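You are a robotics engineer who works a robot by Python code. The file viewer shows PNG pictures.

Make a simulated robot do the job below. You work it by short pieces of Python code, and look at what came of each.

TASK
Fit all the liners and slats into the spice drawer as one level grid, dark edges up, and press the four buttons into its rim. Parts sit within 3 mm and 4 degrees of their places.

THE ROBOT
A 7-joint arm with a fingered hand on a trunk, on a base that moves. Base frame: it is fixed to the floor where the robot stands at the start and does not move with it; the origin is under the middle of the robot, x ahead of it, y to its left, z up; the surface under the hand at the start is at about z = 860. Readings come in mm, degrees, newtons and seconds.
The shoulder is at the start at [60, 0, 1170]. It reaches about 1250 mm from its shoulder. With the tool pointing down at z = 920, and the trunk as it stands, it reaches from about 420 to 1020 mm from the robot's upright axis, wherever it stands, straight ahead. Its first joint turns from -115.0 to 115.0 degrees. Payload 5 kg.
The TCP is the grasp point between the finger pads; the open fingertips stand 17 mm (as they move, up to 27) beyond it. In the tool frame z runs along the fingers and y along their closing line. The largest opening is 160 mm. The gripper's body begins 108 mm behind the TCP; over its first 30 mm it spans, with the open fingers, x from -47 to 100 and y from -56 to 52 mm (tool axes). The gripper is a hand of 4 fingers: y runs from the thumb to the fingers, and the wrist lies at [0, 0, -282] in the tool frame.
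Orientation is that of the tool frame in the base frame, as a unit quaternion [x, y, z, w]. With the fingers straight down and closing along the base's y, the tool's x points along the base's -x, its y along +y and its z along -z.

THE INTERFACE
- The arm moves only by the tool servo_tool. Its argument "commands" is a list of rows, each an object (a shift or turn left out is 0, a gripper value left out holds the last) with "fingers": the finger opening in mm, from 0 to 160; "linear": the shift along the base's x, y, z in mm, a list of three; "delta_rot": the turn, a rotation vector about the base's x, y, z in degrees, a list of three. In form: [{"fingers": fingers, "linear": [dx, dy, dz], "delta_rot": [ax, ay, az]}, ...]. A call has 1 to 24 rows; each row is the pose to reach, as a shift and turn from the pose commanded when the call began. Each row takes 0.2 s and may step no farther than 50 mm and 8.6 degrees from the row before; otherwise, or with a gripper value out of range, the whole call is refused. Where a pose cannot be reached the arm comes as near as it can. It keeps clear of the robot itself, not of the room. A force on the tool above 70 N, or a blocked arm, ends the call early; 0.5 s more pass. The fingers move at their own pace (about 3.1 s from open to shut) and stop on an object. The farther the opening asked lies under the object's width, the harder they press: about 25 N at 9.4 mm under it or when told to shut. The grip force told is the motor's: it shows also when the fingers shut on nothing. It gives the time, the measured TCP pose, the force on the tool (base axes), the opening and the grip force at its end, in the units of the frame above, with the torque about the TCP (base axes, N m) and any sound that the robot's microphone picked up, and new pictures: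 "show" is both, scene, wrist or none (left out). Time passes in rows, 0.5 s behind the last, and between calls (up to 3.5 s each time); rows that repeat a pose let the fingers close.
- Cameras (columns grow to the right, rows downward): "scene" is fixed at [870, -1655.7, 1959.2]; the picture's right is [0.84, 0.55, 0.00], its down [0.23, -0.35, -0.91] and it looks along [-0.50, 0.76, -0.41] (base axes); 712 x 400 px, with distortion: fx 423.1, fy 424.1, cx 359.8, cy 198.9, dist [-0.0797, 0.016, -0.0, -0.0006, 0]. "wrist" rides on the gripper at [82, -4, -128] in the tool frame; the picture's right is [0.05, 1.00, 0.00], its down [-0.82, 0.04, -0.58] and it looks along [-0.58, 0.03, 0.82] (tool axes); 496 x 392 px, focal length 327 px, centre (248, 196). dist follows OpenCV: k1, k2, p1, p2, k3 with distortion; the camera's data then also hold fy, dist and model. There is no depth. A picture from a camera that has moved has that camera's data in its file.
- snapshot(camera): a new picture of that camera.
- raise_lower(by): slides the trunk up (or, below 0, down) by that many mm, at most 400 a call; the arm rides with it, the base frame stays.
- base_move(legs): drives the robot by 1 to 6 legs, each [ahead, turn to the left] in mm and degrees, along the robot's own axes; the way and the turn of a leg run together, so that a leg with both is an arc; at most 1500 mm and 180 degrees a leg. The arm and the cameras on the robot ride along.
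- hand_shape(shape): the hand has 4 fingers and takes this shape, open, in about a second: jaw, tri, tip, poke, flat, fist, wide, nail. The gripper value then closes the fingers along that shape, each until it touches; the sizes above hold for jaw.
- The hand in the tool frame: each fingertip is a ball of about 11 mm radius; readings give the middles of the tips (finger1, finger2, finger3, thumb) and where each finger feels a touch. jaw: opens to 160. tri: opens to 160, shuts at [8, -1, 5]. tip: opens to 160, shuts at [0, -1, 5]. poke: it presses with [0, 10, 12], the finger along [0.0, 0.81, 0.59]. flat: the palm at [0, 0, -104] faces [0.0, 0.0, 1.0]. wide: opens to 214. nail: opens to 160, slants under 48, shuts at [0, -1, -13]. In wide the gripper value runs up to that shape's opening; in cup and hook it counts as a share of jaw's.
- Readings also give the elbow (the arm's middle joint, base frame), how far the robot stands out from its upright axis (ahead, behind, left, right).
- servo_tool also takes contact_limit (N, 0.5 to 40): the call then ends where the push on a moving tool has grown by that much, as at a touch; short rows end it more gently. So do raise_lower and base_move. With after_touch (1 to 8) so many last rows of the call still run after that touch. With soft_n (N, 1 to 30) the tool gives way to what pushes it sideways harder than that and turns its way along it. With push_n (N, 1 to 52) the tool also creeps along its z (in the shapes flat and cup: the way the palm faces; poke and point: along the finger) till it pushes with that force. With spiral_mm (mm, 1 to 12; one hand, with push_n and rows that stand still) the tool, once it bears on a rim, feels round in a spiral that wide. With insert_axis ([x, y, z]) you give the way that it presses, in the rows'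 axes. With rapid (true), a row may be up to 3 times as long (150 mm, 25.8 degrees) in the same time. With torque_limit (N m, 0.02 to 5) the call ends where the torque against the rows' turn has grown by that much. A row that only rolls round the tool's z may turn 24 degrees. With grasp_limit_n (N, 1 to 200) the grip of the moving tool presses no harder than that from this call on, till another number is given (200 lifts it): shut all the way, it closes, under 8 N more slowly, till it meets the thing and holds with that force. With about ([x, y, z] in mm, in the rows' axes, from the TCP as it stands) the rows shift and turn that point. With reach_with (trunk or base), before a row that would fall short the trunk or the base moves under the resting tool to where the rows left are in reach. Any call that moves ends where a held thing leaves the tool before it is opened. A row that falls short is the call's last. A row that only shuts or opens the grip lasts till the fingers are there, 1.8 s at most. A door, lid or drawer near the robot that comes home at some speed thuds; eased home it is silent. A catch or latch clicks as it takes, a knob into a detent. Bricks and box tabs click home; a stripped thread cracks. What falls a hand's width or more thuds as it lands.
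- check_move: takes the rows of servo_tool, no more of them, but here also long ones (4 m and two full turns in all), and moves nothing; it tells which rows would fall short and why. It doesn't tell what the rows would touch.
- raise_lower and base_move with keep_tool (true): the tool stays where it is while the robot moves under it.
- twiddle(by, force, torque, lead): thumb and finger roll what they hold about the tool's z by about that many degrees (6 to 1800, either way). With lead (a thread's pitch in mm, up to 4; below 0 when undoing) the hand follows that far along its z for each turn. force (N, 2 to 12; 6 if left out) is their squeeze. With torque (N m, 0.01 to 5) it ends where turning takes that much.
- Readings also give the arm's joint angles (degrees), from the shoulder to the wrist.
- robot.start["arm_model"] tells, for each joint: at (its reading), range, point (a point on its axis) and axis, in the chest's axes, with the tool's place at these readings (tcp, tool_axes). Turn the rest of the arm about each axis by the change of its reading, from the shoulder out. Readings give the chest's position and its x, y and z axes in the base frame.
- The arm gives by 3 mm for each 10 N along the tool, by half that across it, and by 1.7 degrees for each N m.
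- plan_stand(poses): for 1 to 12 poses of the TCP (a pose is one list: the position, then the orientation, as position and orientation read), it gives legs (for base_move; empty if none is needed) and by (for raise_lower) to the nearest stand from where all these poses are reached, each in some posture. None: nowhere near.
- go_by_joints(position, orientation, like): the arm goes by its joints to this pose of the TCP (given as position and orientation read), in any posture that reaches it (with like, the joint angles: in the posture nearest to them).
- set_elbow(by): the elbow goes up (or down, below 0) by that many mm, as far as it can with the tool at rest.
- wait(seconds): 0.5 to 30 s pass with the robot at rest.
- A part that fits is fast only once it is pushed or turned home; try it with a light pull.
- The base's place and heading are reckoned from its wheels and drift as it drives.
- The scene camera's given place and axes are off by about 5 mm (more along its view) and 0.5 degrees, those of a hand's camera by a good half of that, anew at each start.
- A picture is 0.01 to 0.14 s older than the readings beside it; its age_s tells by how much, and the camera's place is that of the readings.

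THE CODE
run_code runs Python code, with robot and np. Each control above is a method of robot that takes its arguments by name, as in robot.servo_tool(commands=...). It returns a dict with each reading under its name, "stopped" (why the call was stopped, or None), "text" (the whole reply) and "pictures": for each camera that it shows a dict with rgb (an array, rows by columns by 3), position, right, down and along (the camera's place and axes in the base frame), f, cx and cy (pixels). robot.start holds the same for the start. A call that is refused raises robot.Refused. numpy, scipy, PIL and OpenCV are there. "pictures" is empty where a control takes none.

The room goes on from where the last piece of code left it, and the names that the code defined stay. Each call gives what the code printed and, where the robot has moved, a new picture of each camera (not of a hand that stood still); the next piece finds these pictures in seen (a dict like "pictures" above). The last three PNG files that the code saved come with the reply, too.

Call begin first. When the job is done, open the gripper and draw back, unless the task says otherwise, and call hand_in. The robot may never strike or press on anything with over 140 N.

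Request:
begin()

```text
The code runs in /workdir/runs/start0.
t: 0.0
position: [635.0, 62.2, 1102.3]
orientation: [0.0, 1.0, -0.001, 0.0]
contact_force: [0.7, 0.1, -0.1]
ft_torque: [0.03, 0.01, 0.0]
grip_width: 159.9
grasp_force: 0.0
shape: jaw
fingertips: [[30.9, 90.3, 6.7], [0.6, 89.5, 7.2], [-29.9, 89.9, 7.0], [-0.4, -92.1, 4.2]]
joint angles: [18.6, 19.3, 29.6, 110.8, -11.8, 52.9, -73.2]
elbow: [258.2, -44.0, 1631.1]
trunk travel left (down, up): [-525.0, 465.0]
robot x, y, heading: [1.3, -2.6, 0.1]
stands out: [698.0, 310.0, 350.0, 350.0]
chest position: [1.3, -0.2, 1170.5]
chest axes: [[1.0, 0.0, -0.0001], [0.0, 1.0, -0.0001], [0.0001, 0.0001, 1.0]]
at 0 s; pictures: scene, wrist
```

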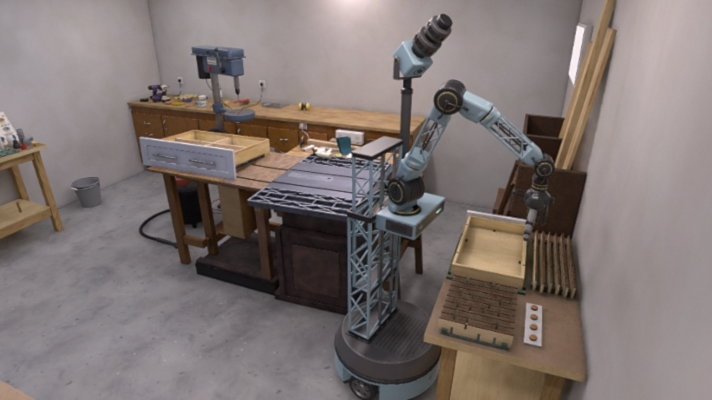

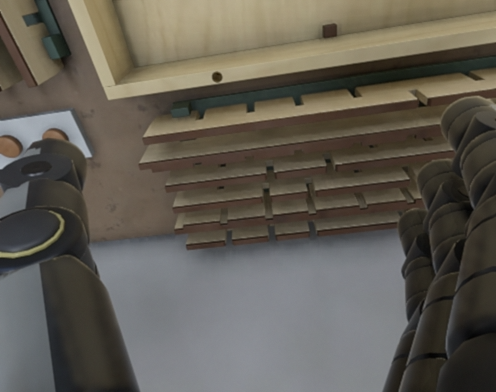

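```python
import json
from PIL import Image
s=robot.start
print(s.keys())
for k,v in s.items():
    if k not in('pictures','text'): print(k,v)
for c,p in s['pictures'].items():
    print(c,{k:(v if k!='rgb' else v.shape) for k,v in p.items()})
im=Image.fromarray(s['pictures']['scene']['rgb'])
im.crop((410,180,610,380)).resize((1200,1200),Image.LANCZOS).save('a.png')
Image.fromarray(s['pictures']['wrist']['rgb']).resize((1240,980),Image.LANCZOS).save('b.png')
```

```text
dict_keys(['stopped', 'text', 't', 'position', 'orientation', 'contact_force', 'ft_torque', 'grip_width', 'grasp_force', 'shape', 'fingertips', 'joint angles', 'elbow', 'trunk travel left (down, up)', 'robot x, y, heading', 'stands out', 'chest position', 'chest axes', 'pictures', 'arm_model'])
stopped None
t 0.0
position [635.0, 62.2, 1102.3]
orientation [0.0, 1.0, -0.001, 0.0]
contact_force [0.7, 0.1, -0.1]
ft_torque [0.03, 0.01, 0.0]
grip_width 159.9
grasp_force 0.0
shape jaw
fingertips [[30.9, 90.3, 6.7], [0.6, 89.5, 7.2], [-29.9, 89.9, 7.0], [-0.4, -92.1, 4.2]]
joint angles [18.6, 19.3, 29.6, 110.8, -11.8, 52.9, -73.2]
elbow [258.2, -44.0, 1631.1]
trunk travel left (down, up) [-525.0, 465.0]
robot x, y, heading [1.3, -2.6, 0.1]
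stands out [698.0, 310.0, 350.0, 350.0]
chest position [1.3, -0.2, 1170.5]
chest axes [[1.0, 0.0, -0.0001], [0.0, 1.0, -0.0001], [0.0001, 0.0001, 1.0]]
arm_model {'at': [18.58, 19.29, 29.64, 110.82, -11.77, 52.86, -73.17], 'range': [[-112.0, 112.0], [-18.0, 155.0], [-147.0, 147.0], [2.0, 147.0], [-164.0, 164.0], [-115.0, 115.0], [-172.0, 172.0]], 'point': [[59.9, -0.1, -99.9], [59.9, -0.1, 0.1], [106.8, -15.8, 141.4], [256.6, -43.7, 458.9], [396.1, -10.6, 403.5], [635.1, 61.9, 214.4], [635.1, 61.9, 144.4]], 'axis': [[0.0001, 0.0001, -1.0], [0.3186, 0.9479, 0.0001], [0.3131, -0.1053, 0.9439], [-0.1656, 0.9726, 0.1634], [0.7629, 0.2314, -0.6037], [-0.2896, 0.9571, 0.0008], [-0.0002, 0.0008, -1.0]], 'slides': [False, False, False, False, False, False, False], 'tcp': [635.1, 62.1, -67.4], 'tool_axes': [[-1.0, -0.0001, 0.0002], [-0.0001, 1.0, 0.0008], [-0.0002, 0.0008, -1.0]]}
scene {'position': array([  870. , -1655.7,  1959.2]), 'right': array([0.8382, 0.5454, 0.    ]), 'down': array([ 0.2264, -0.3479, -0.9098]), 'along': array([-0.4962,  0.7626, -0.415 ]), 'f': 423.1, 'cx': 359.8, 'cy': 198.9, 'fy': 424.1, 'dist': array([-0.0797,  0.016 , -0.    , -0.0006,  0.    ]), 'model': 'radial', 'age_s': 0.098, 'rgb': (400, 712, 3)}
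wrist {'position': array([ 554. ,   57.8, 1229. ]), 'right': array([-5.030e-02,  9.988e-01,  7.000e-04]), 'down': array([0.8154, 0.0406, 0.5774]), 'along': array([ 0.5767,  0.0295, -0.8165]), 'f': 326.6, 'cx': 248.0, 'cy': 196.0, 'age_s': 0.04, 'rgb': (392, 496, 3)}
at 0 s; pictures: a.png, b.png
```

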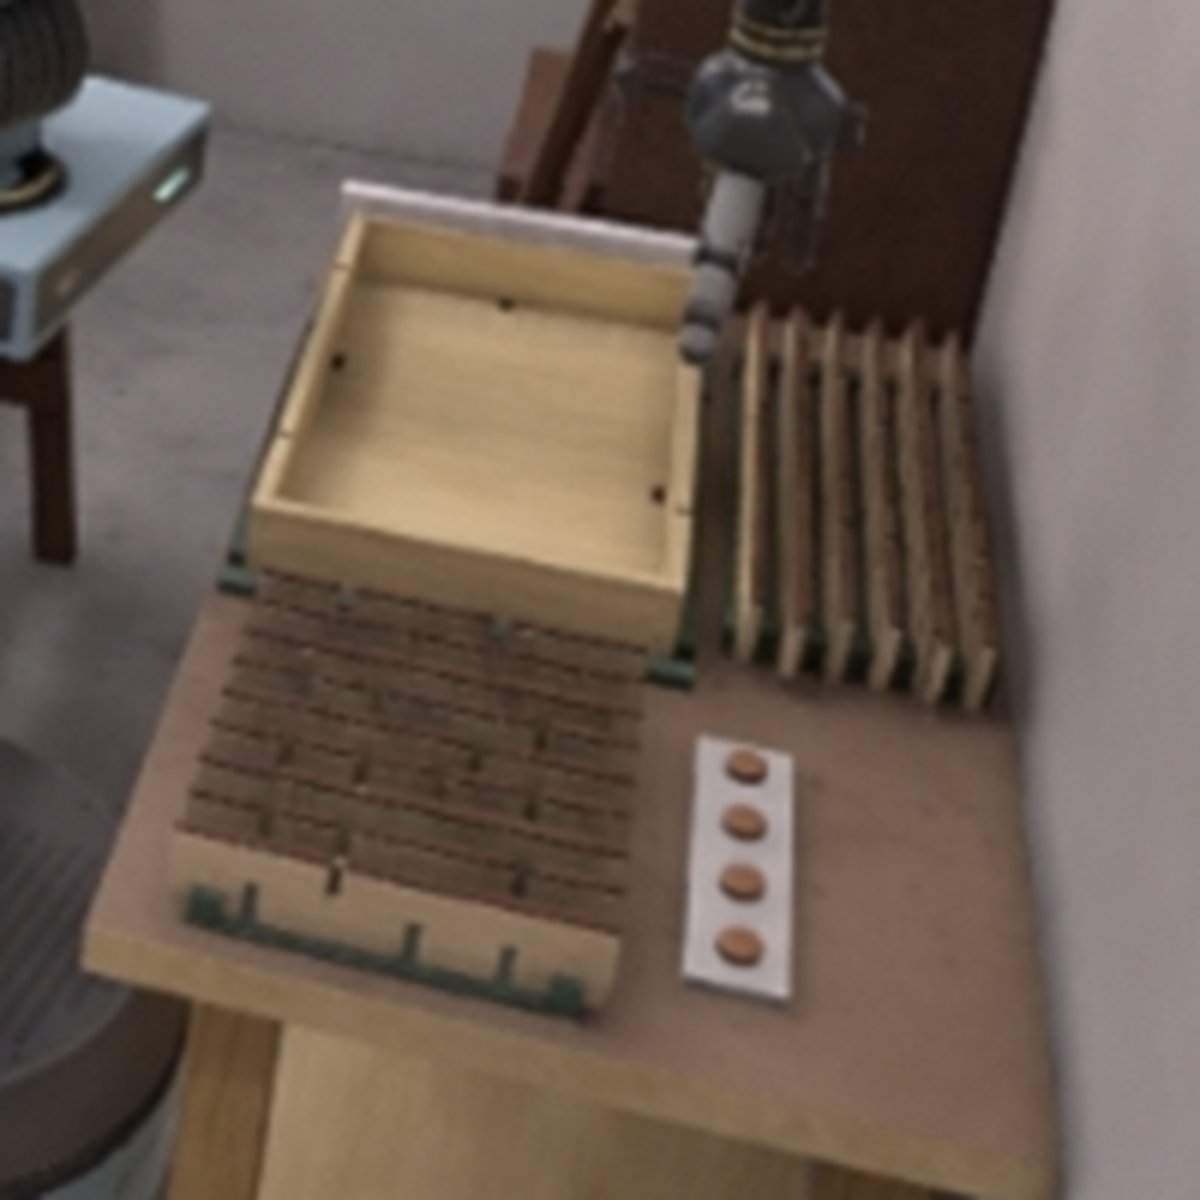

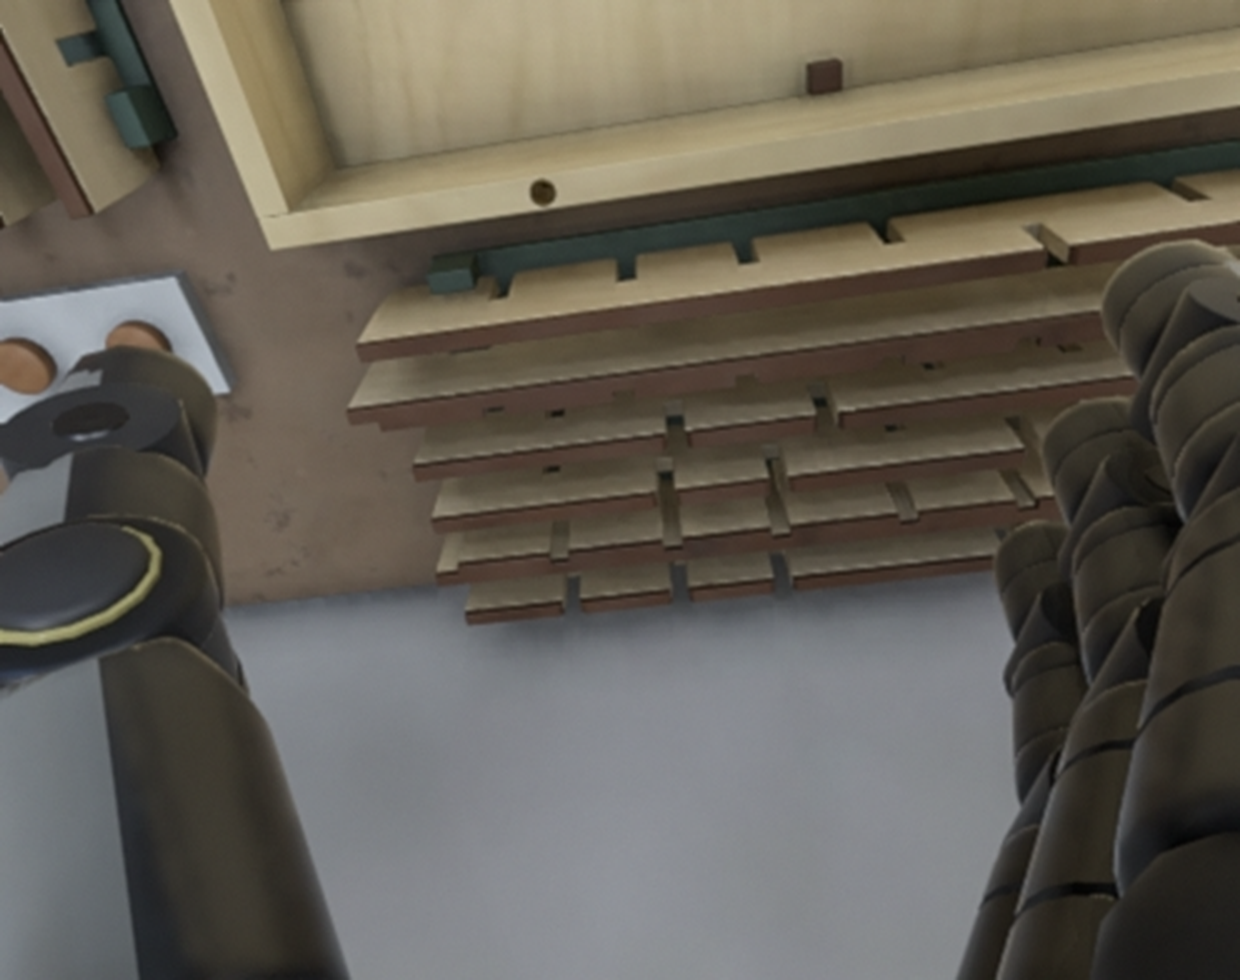

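```python
import cv2, pickle, time
from scipy.spatial.transform import Rotation as Rot
from PIL import ImageDraw
np.set_printoptions(precision=2,suppress=True,linewidth=160)
S={'last':robot.start}
R0=Rot.from_quat([0,1,0,0])
cmd={'p':np.array(s['position'],float),'R':R0}
PICS={}
def upd(r):
    S['last']=r
    return r
def P(): return np.array(S['last']['position'],float)
def RR(): return Rot.from_quat(S['last']['orientation'])
def brief(r=None):
    r=r or S['last']
    e=(Rot.from_quat(r['orientation'])*R0.inv()).as_rotvec(degrees=True)
    print('t',r['t'],'p',r['position'],'rv',e,'F',r['contact_force'],'T',r['ft_torque'],'w',r['grip_width'],'g',r['grasp_force'],'stop',r['stopped'], {k:r[k] for k in r if 'sound' in k or 'touch' in k})
def Rz(a): return Rot.from_euler('z',a,degrees=True)
def Ry(a): return Rot.from_euler('y',a,degrees=True)
def Rx(a): return Rot.from_euler('x',a,degrees=True)
def rows_to(p,R,p0,Rc,step=40,astep=7,fingers=None):
    d=np.array(p,float)-p0; rv=(R*Rc.inv()).as_rotvec(degrees=True)
    n=int(max(1,np.ceil(np.linalg.norm(d)/step),np.ceil(np.linalg.norm(rv)/astep)))
    return d,rv,n
def goto(p,R=None,step=40,astep=7,fingers=None,hold=1,**kw):
    if R is None: R=cmd['R']
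    while True:
        d,rv,n=rows_to(p,R,cmd['p'],cmd['R'],step,astep)
        m=min(n,24-hold)
        rows=[]
        for i in list(range(1,m+1))+([m]*hold if m==n else []):
            row={'linear':(d*i/n).tolist(),'delta_rot':(rv*i/n).tolist()}
            if fingers is not None: row['fingers']=fingers
            rows.append(row)
        r=upd(robot.servo_tool(commands=rows,**kw))
        if r['stopped']:
            cmd['p']=P();cmd['R']=RR()
            return r
        cmd['p']=cmd['p']+d*m/n; cmd['R']=Rot.from_rotvec(rv*m/n,degrees=True)*cmd['R']
        if m==n: return r
def snap(name=None,cam='wrist'):
    r=robot.snapshot(camera=cam)
    p=r['pictures'][cam]
    p['tcp']=P();p['R']=RR().as_quat()
    if name: PICS[name]=p
    return p
def save(p,fn='a.png',sc=2.5,box=None):
    im=Image.fromarray(p['rgb'])
    if box: im=im.crop(box)
    im.resize((int(im.width*sc),int(im.height*sc)),Image.BICUBIC).save(fn)
def ray(p,u,v):
    d=p['along']+(u-p['cx'])/p['f']*p['right']+(v-p['cy'])/p['f']*p['down']
    return d/np.linalg.norm(d)
def onz(p,u,v,z):
    d=ray(p,u,v); return p['position']+d*(z-p['position'][2])/d[2]
def proj(p,X):
    d=np.asarray(X,float)-p['position']
    z=d@p['along']
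    return np.stack([p['cx']+p['f']*(d@p['right'])/z,p['cy']+p['f']*(d@p['down'])/z],-1)
r=robot.snapshot(camera='wrist'); print(r.keys(), r['text'])
r=goto([500,62,1200],R0); brief(); print(r['text'])
print(onz(s['pictures']['wrist'],217,77,930),onz(s['pictures']['wrist'],109,99,930))
```

```text
dict_keys(['stopped', 'text', 'taken', 'pictures']) taken
t 1.7 p [501.6, 61.6, 1201.3] rv [-0.11 -0.11  0.  ] F [-0.2, -0.1, 0.3] T [0.0, -0.05, 0.04] w 159.9 g 0.1 stop None {}
t: 1.7
position: [501.6, 61.6, 1201.3]
orientation: [0.0, 1.0, -0.001, 0.001]
contact_force: [-0.2, -0.1, 0.3]
ft_torque: [0.0, -0.05, 0.04]
grip_width: 159.9
grasp_force: 0.1
shape: jaw
fingertips: [[30.1, 90.3, 6.4], [-0.6, 89.7, 6.6], [-30.9, 89.0, 6.1], [-0.4, -92.1, 4.2]]
joint angles: [23.5, -2.8, 30.6, 121.6, 1.7, 60.7, -83.9]
elbow: [78.9, 15.1, 1671.4]
joints allow a turn about the tool's z of: [270.0, -90.0]
trunk travel left (down, up): [-525.0, 465.0]
robot x, y, heading: [1.3, -2.6, 0.1]
stands out: [555.0, 310.0, 350.0, 350.0]
chest position: [1.0, -0.1, 1170.5]
chest axes: [[1.0, 0.0, 0.0002], [0.0, 1.0, -0.0002], [-0.0002, 0.0002, 1.0]]
[636.8   34.48 930.  ] [661.69 -65.53 930.  ]
at 2 s; pictures: scene, wrist
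```

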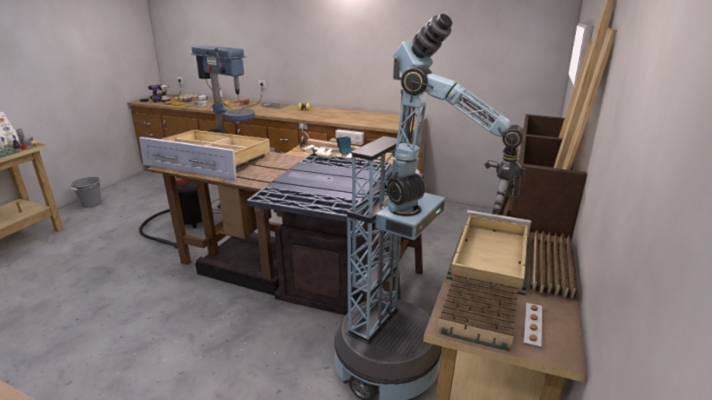

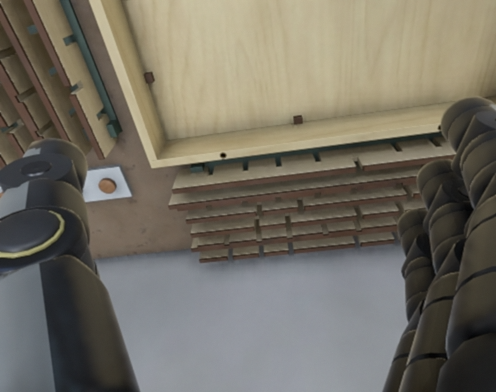

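```python
p=seen['wrist']
Rt=RR()
CAMP=Rt.inv().apply(p['position']-P()); CAMR=np.stack([Rt.inv().apply(p[k]) for k in('right','down','along')],1)
print(CAMP,CAMR)
def camto(c,R,**kw):
    return goto(np.array(c,float)-R.apply(CAMP),R,**kw)
Rd=Ry(33)*R0
tp=np.array([500,110,1330])-Rd.apply(CAMP); print(tp)
r=camto([500,110,1330],Rd); brief()
p=snap('top1'); save(p)
```

```text
[  82.64   -2.26 -128.16] [[ 0.05 -0.82 -0.58]
 [ 1.    0.04  0.03]
 [-0.   -0.58  0.82]]
[ 499.51  112.26 1177.5 ]
t 3.4 p [501.8, 110.1, 1176.6] rv [ 0.   33.1   0.12] F [-0.2, 0.6, -0.2] T [0.01, 0.01, 0.0] w 159.9 g 0.0 stop None {}
at 3 s; pictures: scene, wrist, a.png
```

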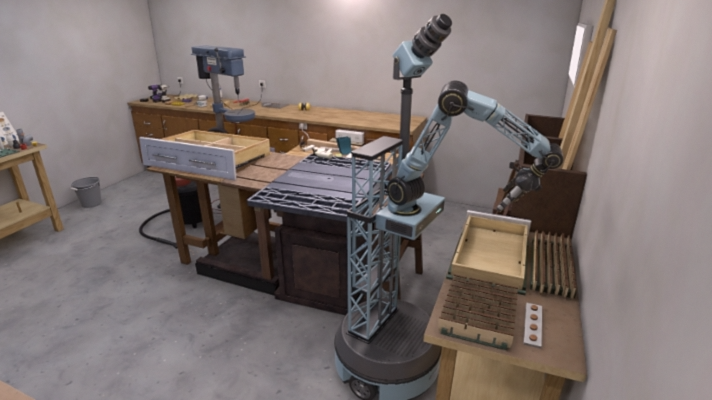

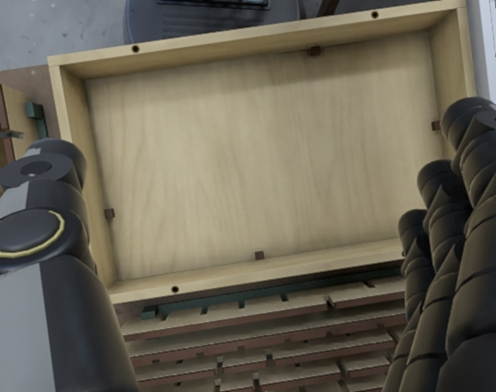

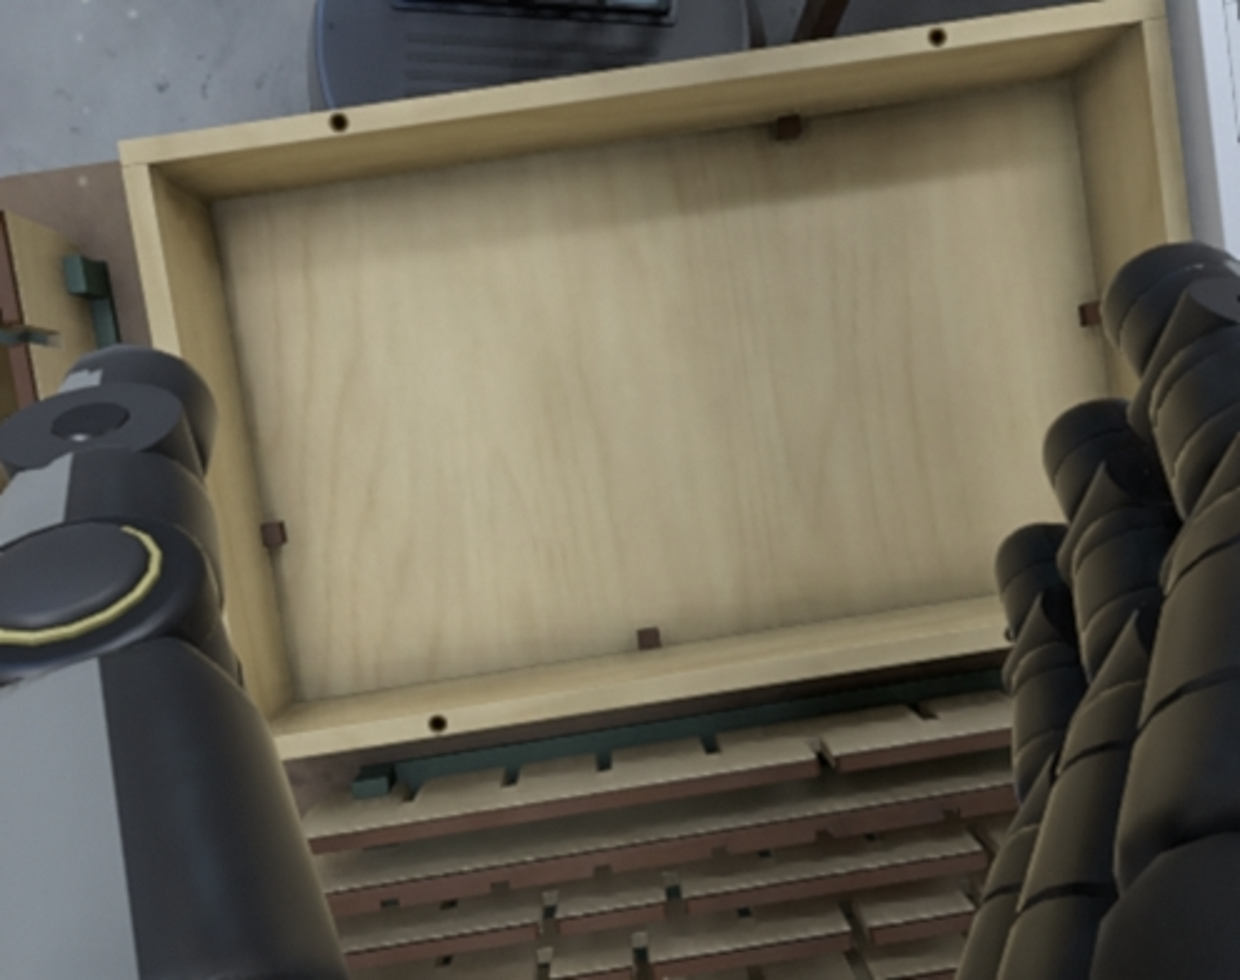

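```python
r=upd(robot.hand_shape(shape='wide')); brief()
r=goto(cmd['p'],fingers=214,hold=6); brief()
p=snap('top2'); save(p,'a.png')
r=camto([520,-230,1280],Rd); brief()
p=snap('rackS1'); save(p,'b.png')
```

```text
t 4.3 p [501.6, 110.1, 1176.8] rv [ 0.   33.1   0.12] F [0.4, -0.4, 0.5] T [-0.01, 0.0, 0.01] w 211.4 g 0.1 stop None {}
t 5.7 p [501.6, 110.1, 1176.7] rv [ 0.   33.1   0.12] F [-0.1, 0.2, -0.6] T [0.02, -0.01, 0.01] w 211.3 g 0.1 stop None {}
t 8.2 p [518.4, -229.1, 1128.2] rv [ 0.   32.99  0.12] F [0.8, 0.5, -0.9] T [0.04, -0.01, 0.0] w 211.3 g 0.1 stop None {}
at 8 s; pictures: scene, wrist, a.png, b.png
```

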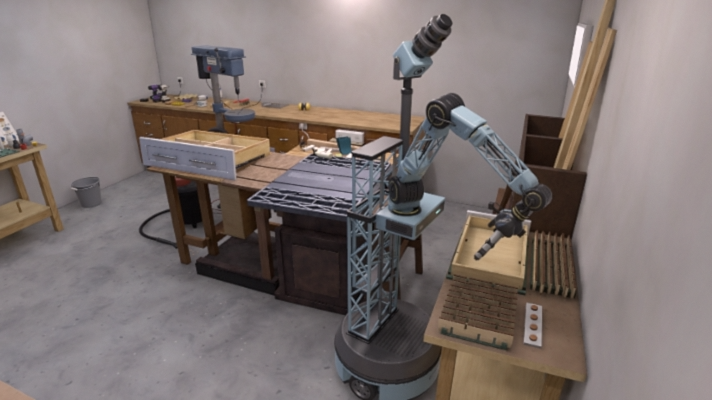

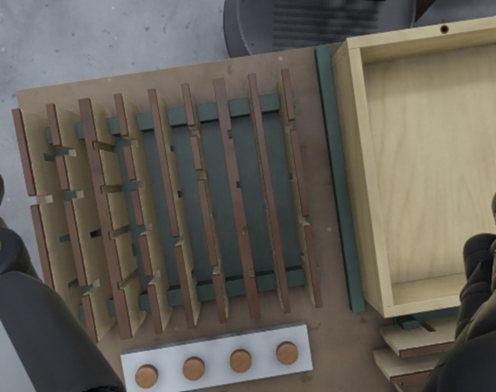

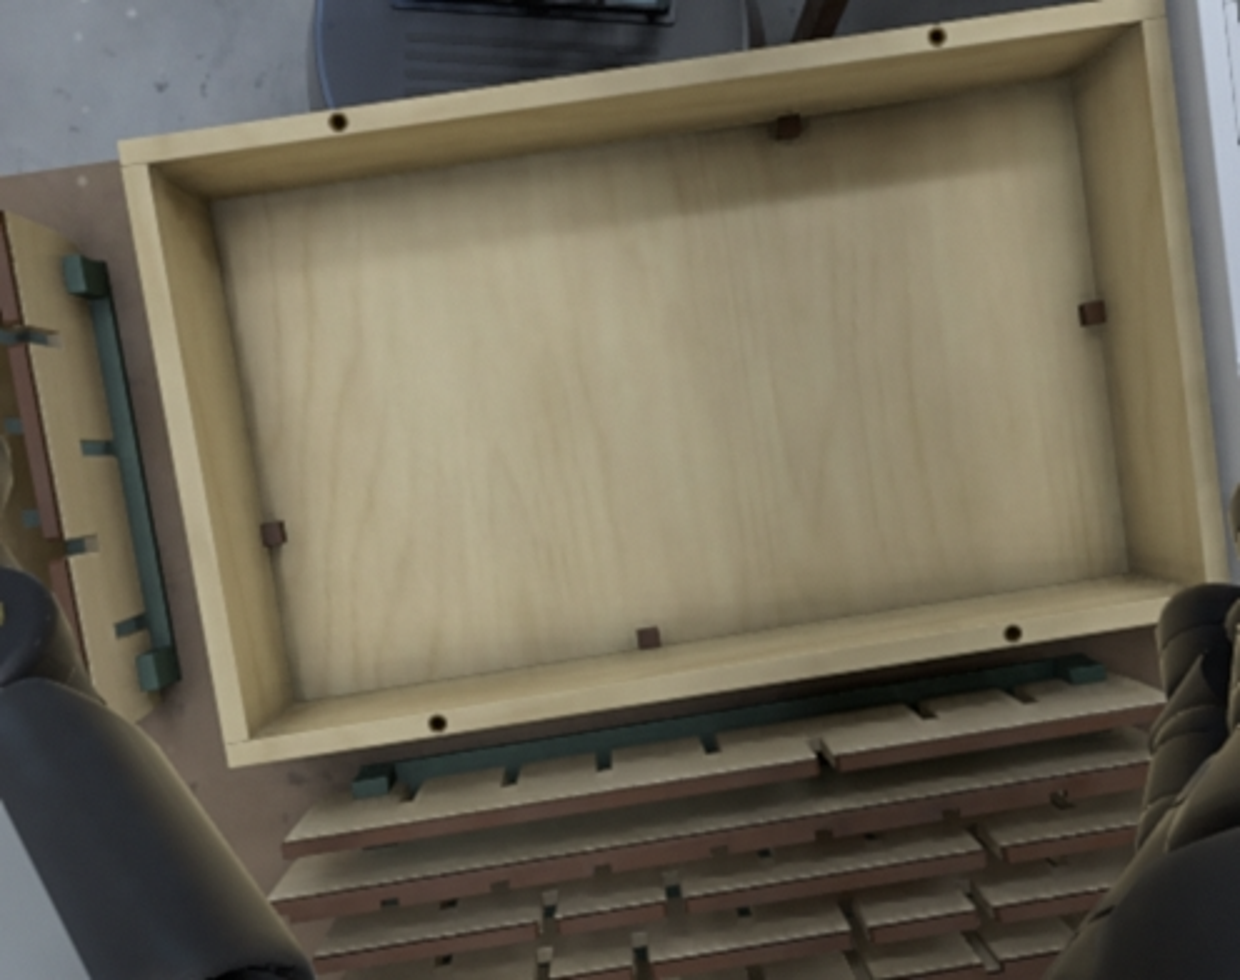

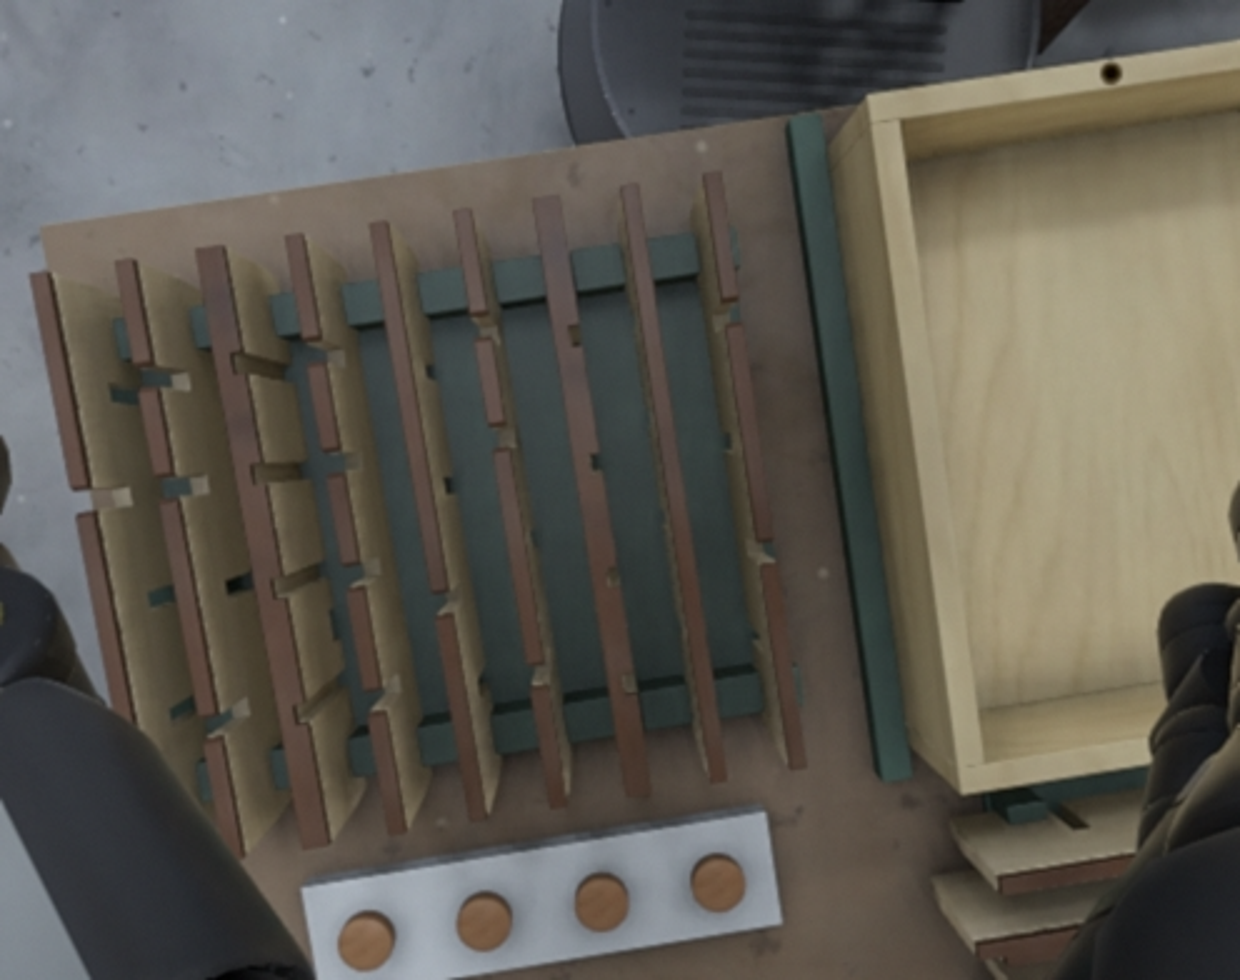

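```python
r=camto([540,-330,1250],Rd); p=snap('rackS2'); save(p,'a.png')
r=camto([540,-150,1250],Rd); p=snap('rackS3'); save(p,'b.png')
r=camto([640,-240,1250],Rd); p=snap('rackS4'); save(p,'c.png'); brief()
```

```text
t 12.4 p [641.7, -238.7, 1098.7] rv [ 0.  33.1  0. ] F [-0.1, -0.7, -0.3] T [0.01, -0.04, 0.0] w 211.3 g 0.1 stop None {}
at 12 s; pictures: scene, wrist, a.png, b.png, c.png
```

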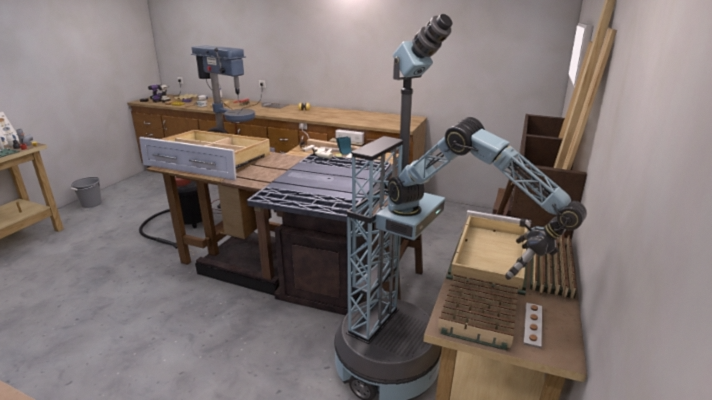

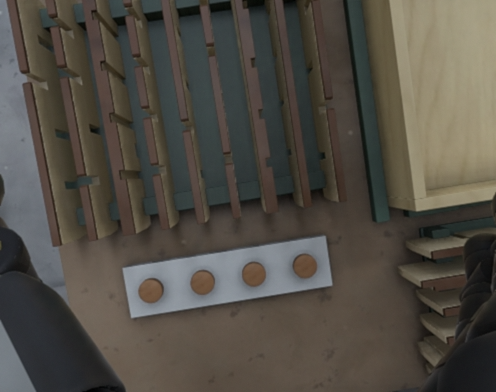

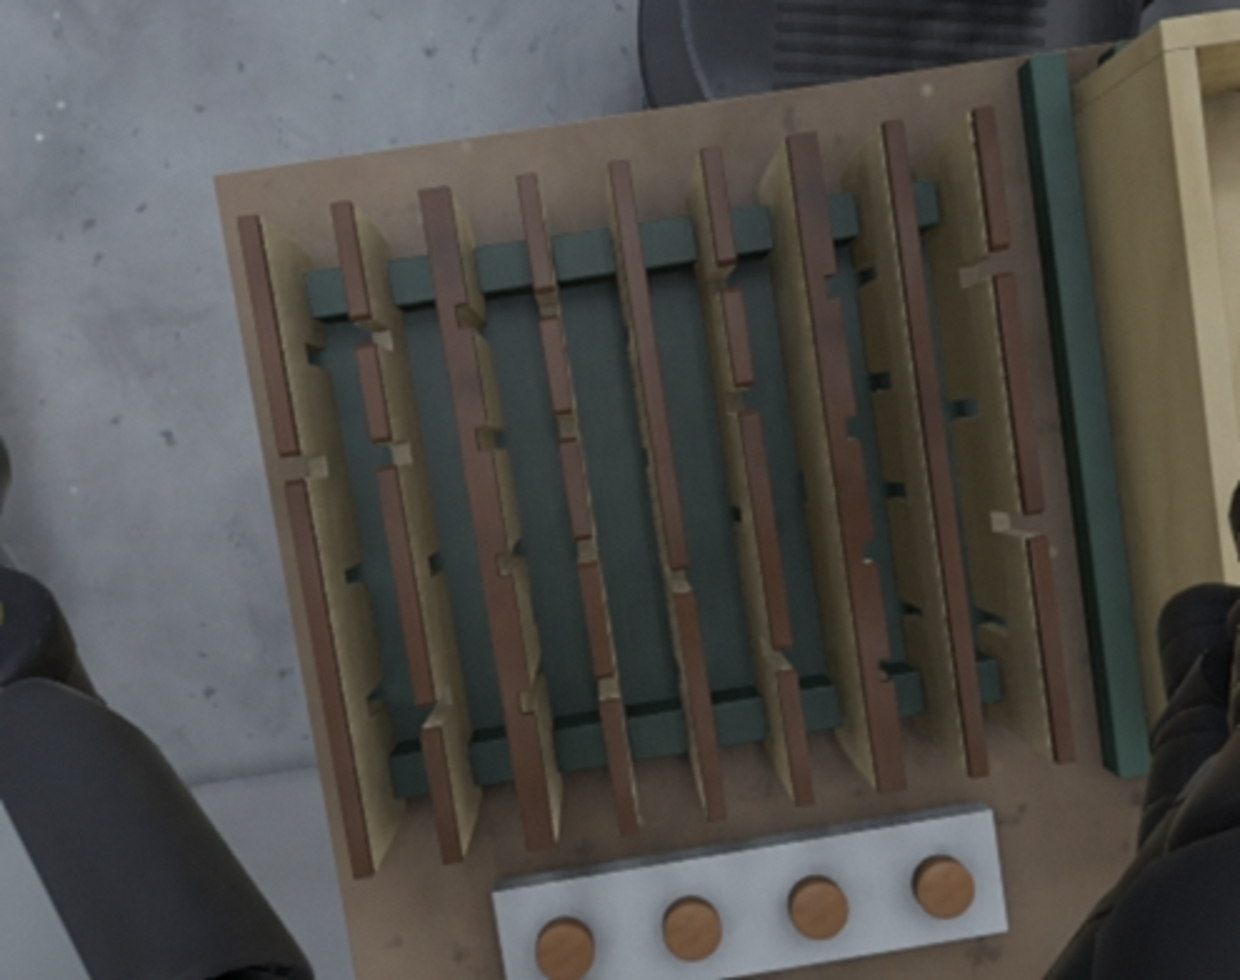

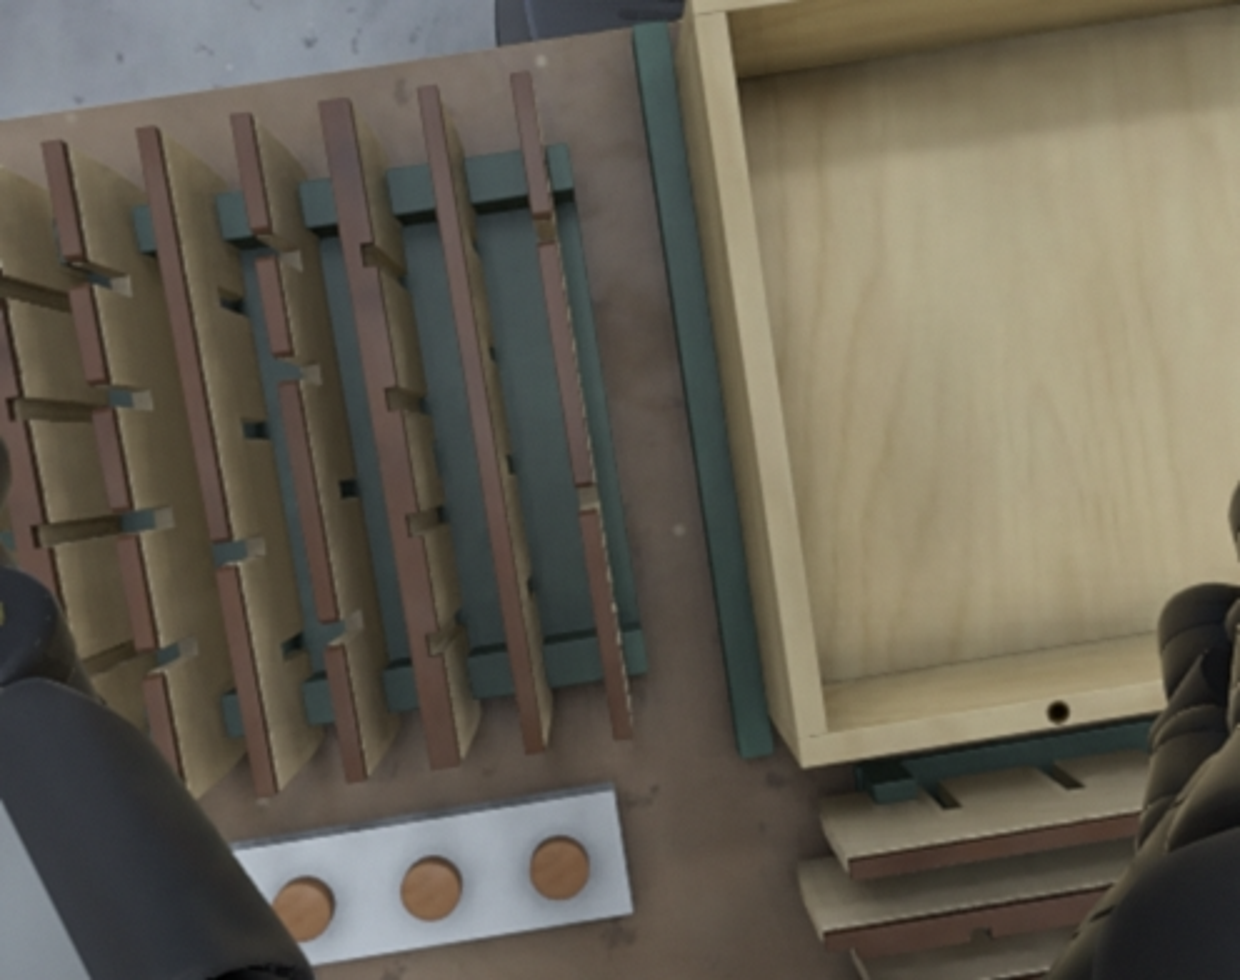

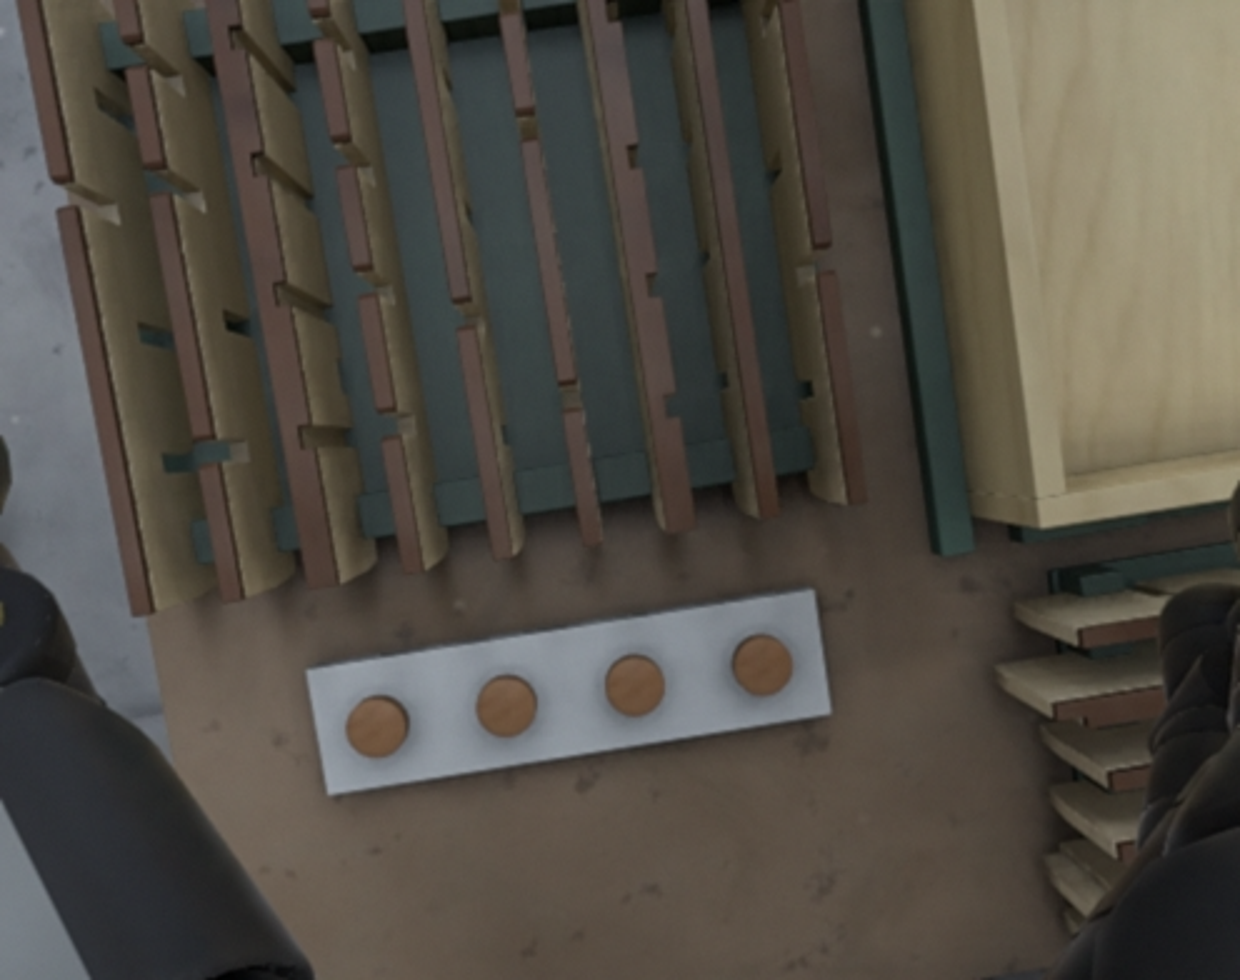

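```python
r=goto([560,0,1170],R0); 
r=goto([560,60,1170],Rz(-90)*R0); brief()
p=snap('y90a'); save(p,'a.png')
r=goto([600,100,1170],Rz(-179)*R0); brief()
p=snap('y180a'); save(p,'b.png')
Rd180=Rz(-185)*Ry(33)*R0
r=camto([760,100,1290],Rd180); brief(); print(r['text'])
p=snap('rackL1'); save(p,'c.png')
```

```text
t 17.8 p [560.5, 61.4, 1168.4] rv [  0.     0.   -90.16] F [0.3, -0.3, 0.6] T [0.02, 0.03, -0.01] w 211.3 g 0.0 stop None {}
t 20.8 p [600.8, 100.1, 1170.3] rv [  -0.36    0.   -179.2 ] F [-0.4, 0.8, 1.5] T [-0.01, -0.02, 0.0] w 211.3 g 0.0 stop None {}
t 22.4 p [759.9, 99.8, 1138.6] rv [-49.5    2.11 168.15] F [0.1, 0.5, 1.0] T [-0.04, 0.03, 0.0] w 211.3 g 0.0 stop None {}
t: 22.4
position: [759.9, 99.8, 1138.6]
orientation: [0.958, -0.041, 0.282, 0.012]
contact_force: [0.1, 0.5, 1.0]
ft_torque: [-0.04, 0.03, 0.0]
grip_width: 211.3
grasp_force: 0.0
shape: wide
fingertips: [[30.9, 118.8, -11.2], [0.6, 118.7, -11.2], [-30.1, 117.5, -10.7], [0.0, -119.5, -15.5]]
joint angles: [-5.6, 15.9, 7.0, 114.3, -31.8, 20.9, 133.7]
elbow: [235.0, 23.3, 1637.1]
joints allow a turn about the tool's z of: [120.0, -340.0]
trunk travel left (down, up): [-525.0, 465.0]
robot x, y, heading: [1.3, -2.6, 0.1]
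stands out: [785.0, 310.0, 350.0, 350.0]
chest position: [-1.6, 0.5, 1169.2]
chest axes: [[1.0, 0.0, -0.0001], [0.0, 1.0, -0.0003], [0.0001, 0.0003, 1.0]]
at 22 s; pictures: scene, wrist, a.png, b.png, c.png
```

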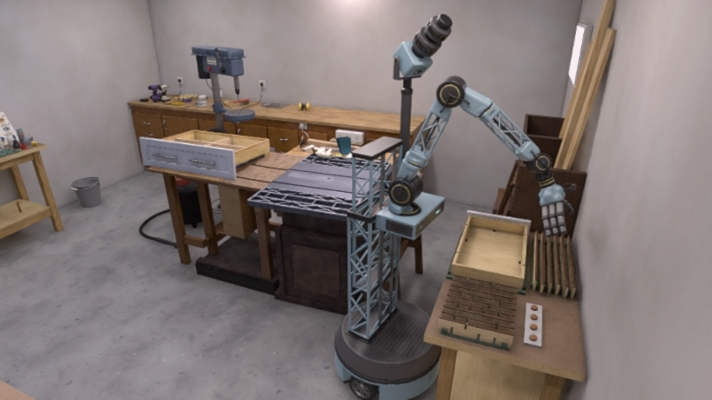

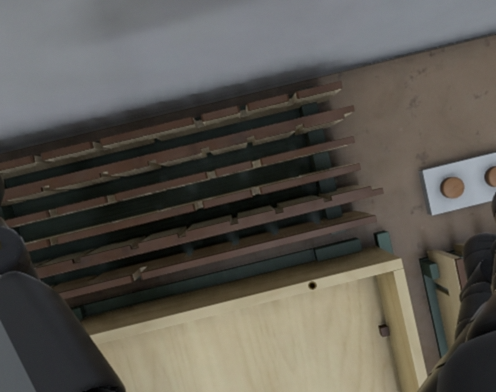

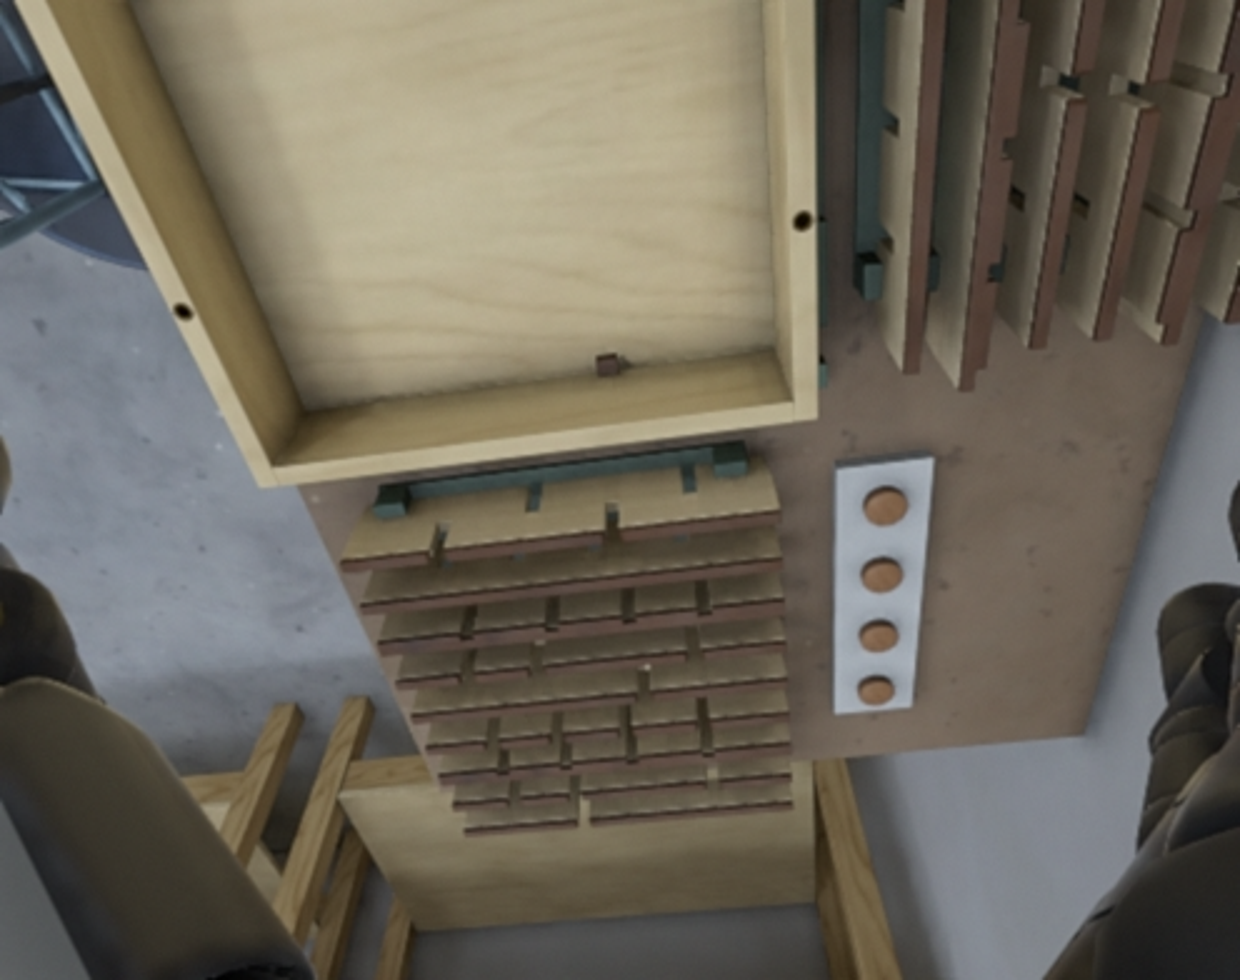

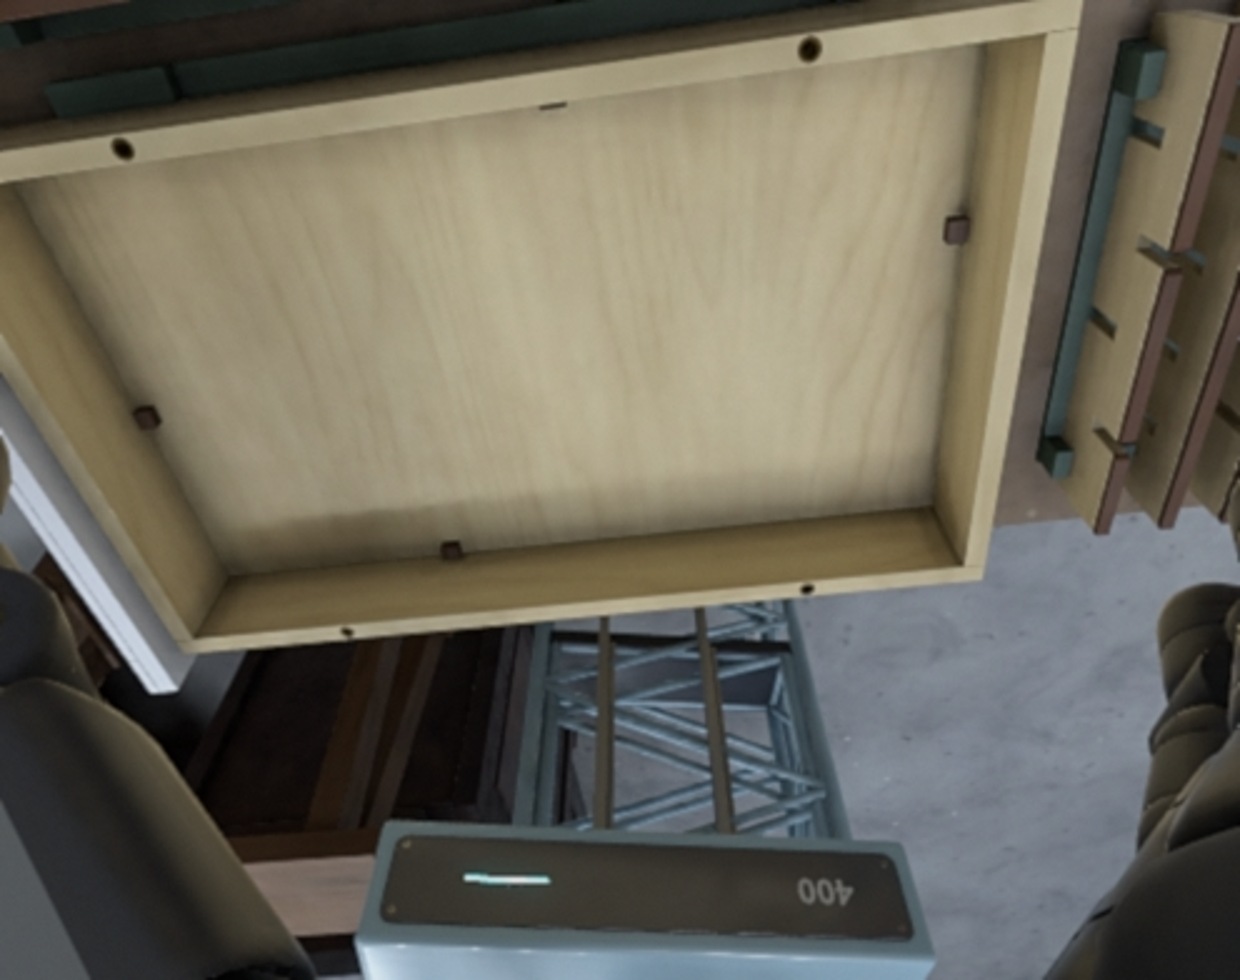

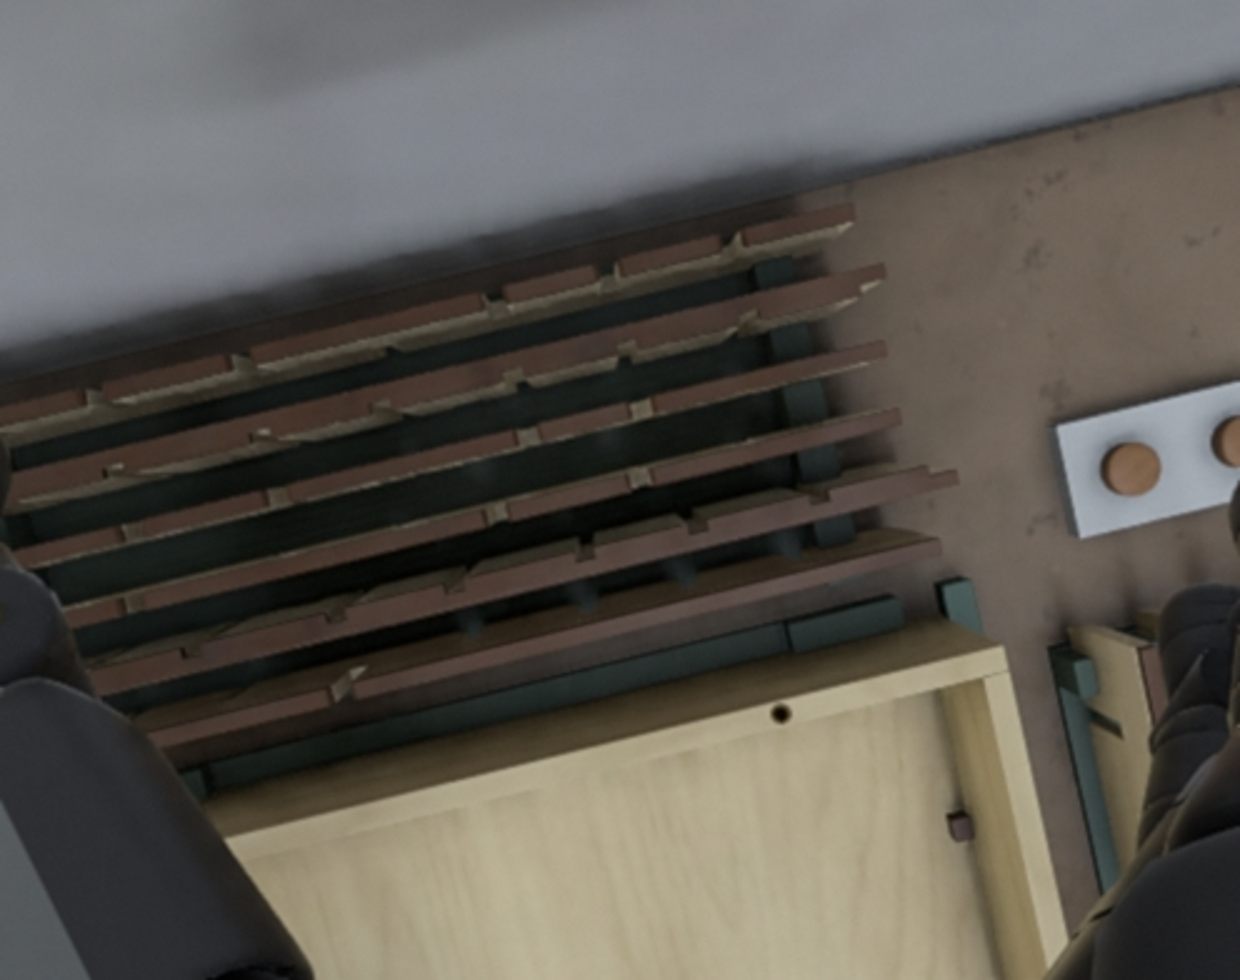

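```python
Rd180=Rz(-172)*Ry(33)*R0
r=camto([750,175,1300],Rd180); p=snap('rackL2'); save(p,'a.png')
r=camto([750,280,1220],Rd180); p=snap('rackL3'); save(p,'b.png')
r=camto([765,60,1220],Rd180); p=snap('rackL4'); save(p,'c.png'); brief()
```

```text
t 26.4 p [768.3, 55.8, 1065.8] rv [  49.1     2.94 -165.27] F [-0.6, 0.7, 1.0] T [0.0, 0.01, 0.02] w 211.3 g 0.0 stop None {}
at 26 s; pictures: scene, wrist, a.png, b.png, c.png
```

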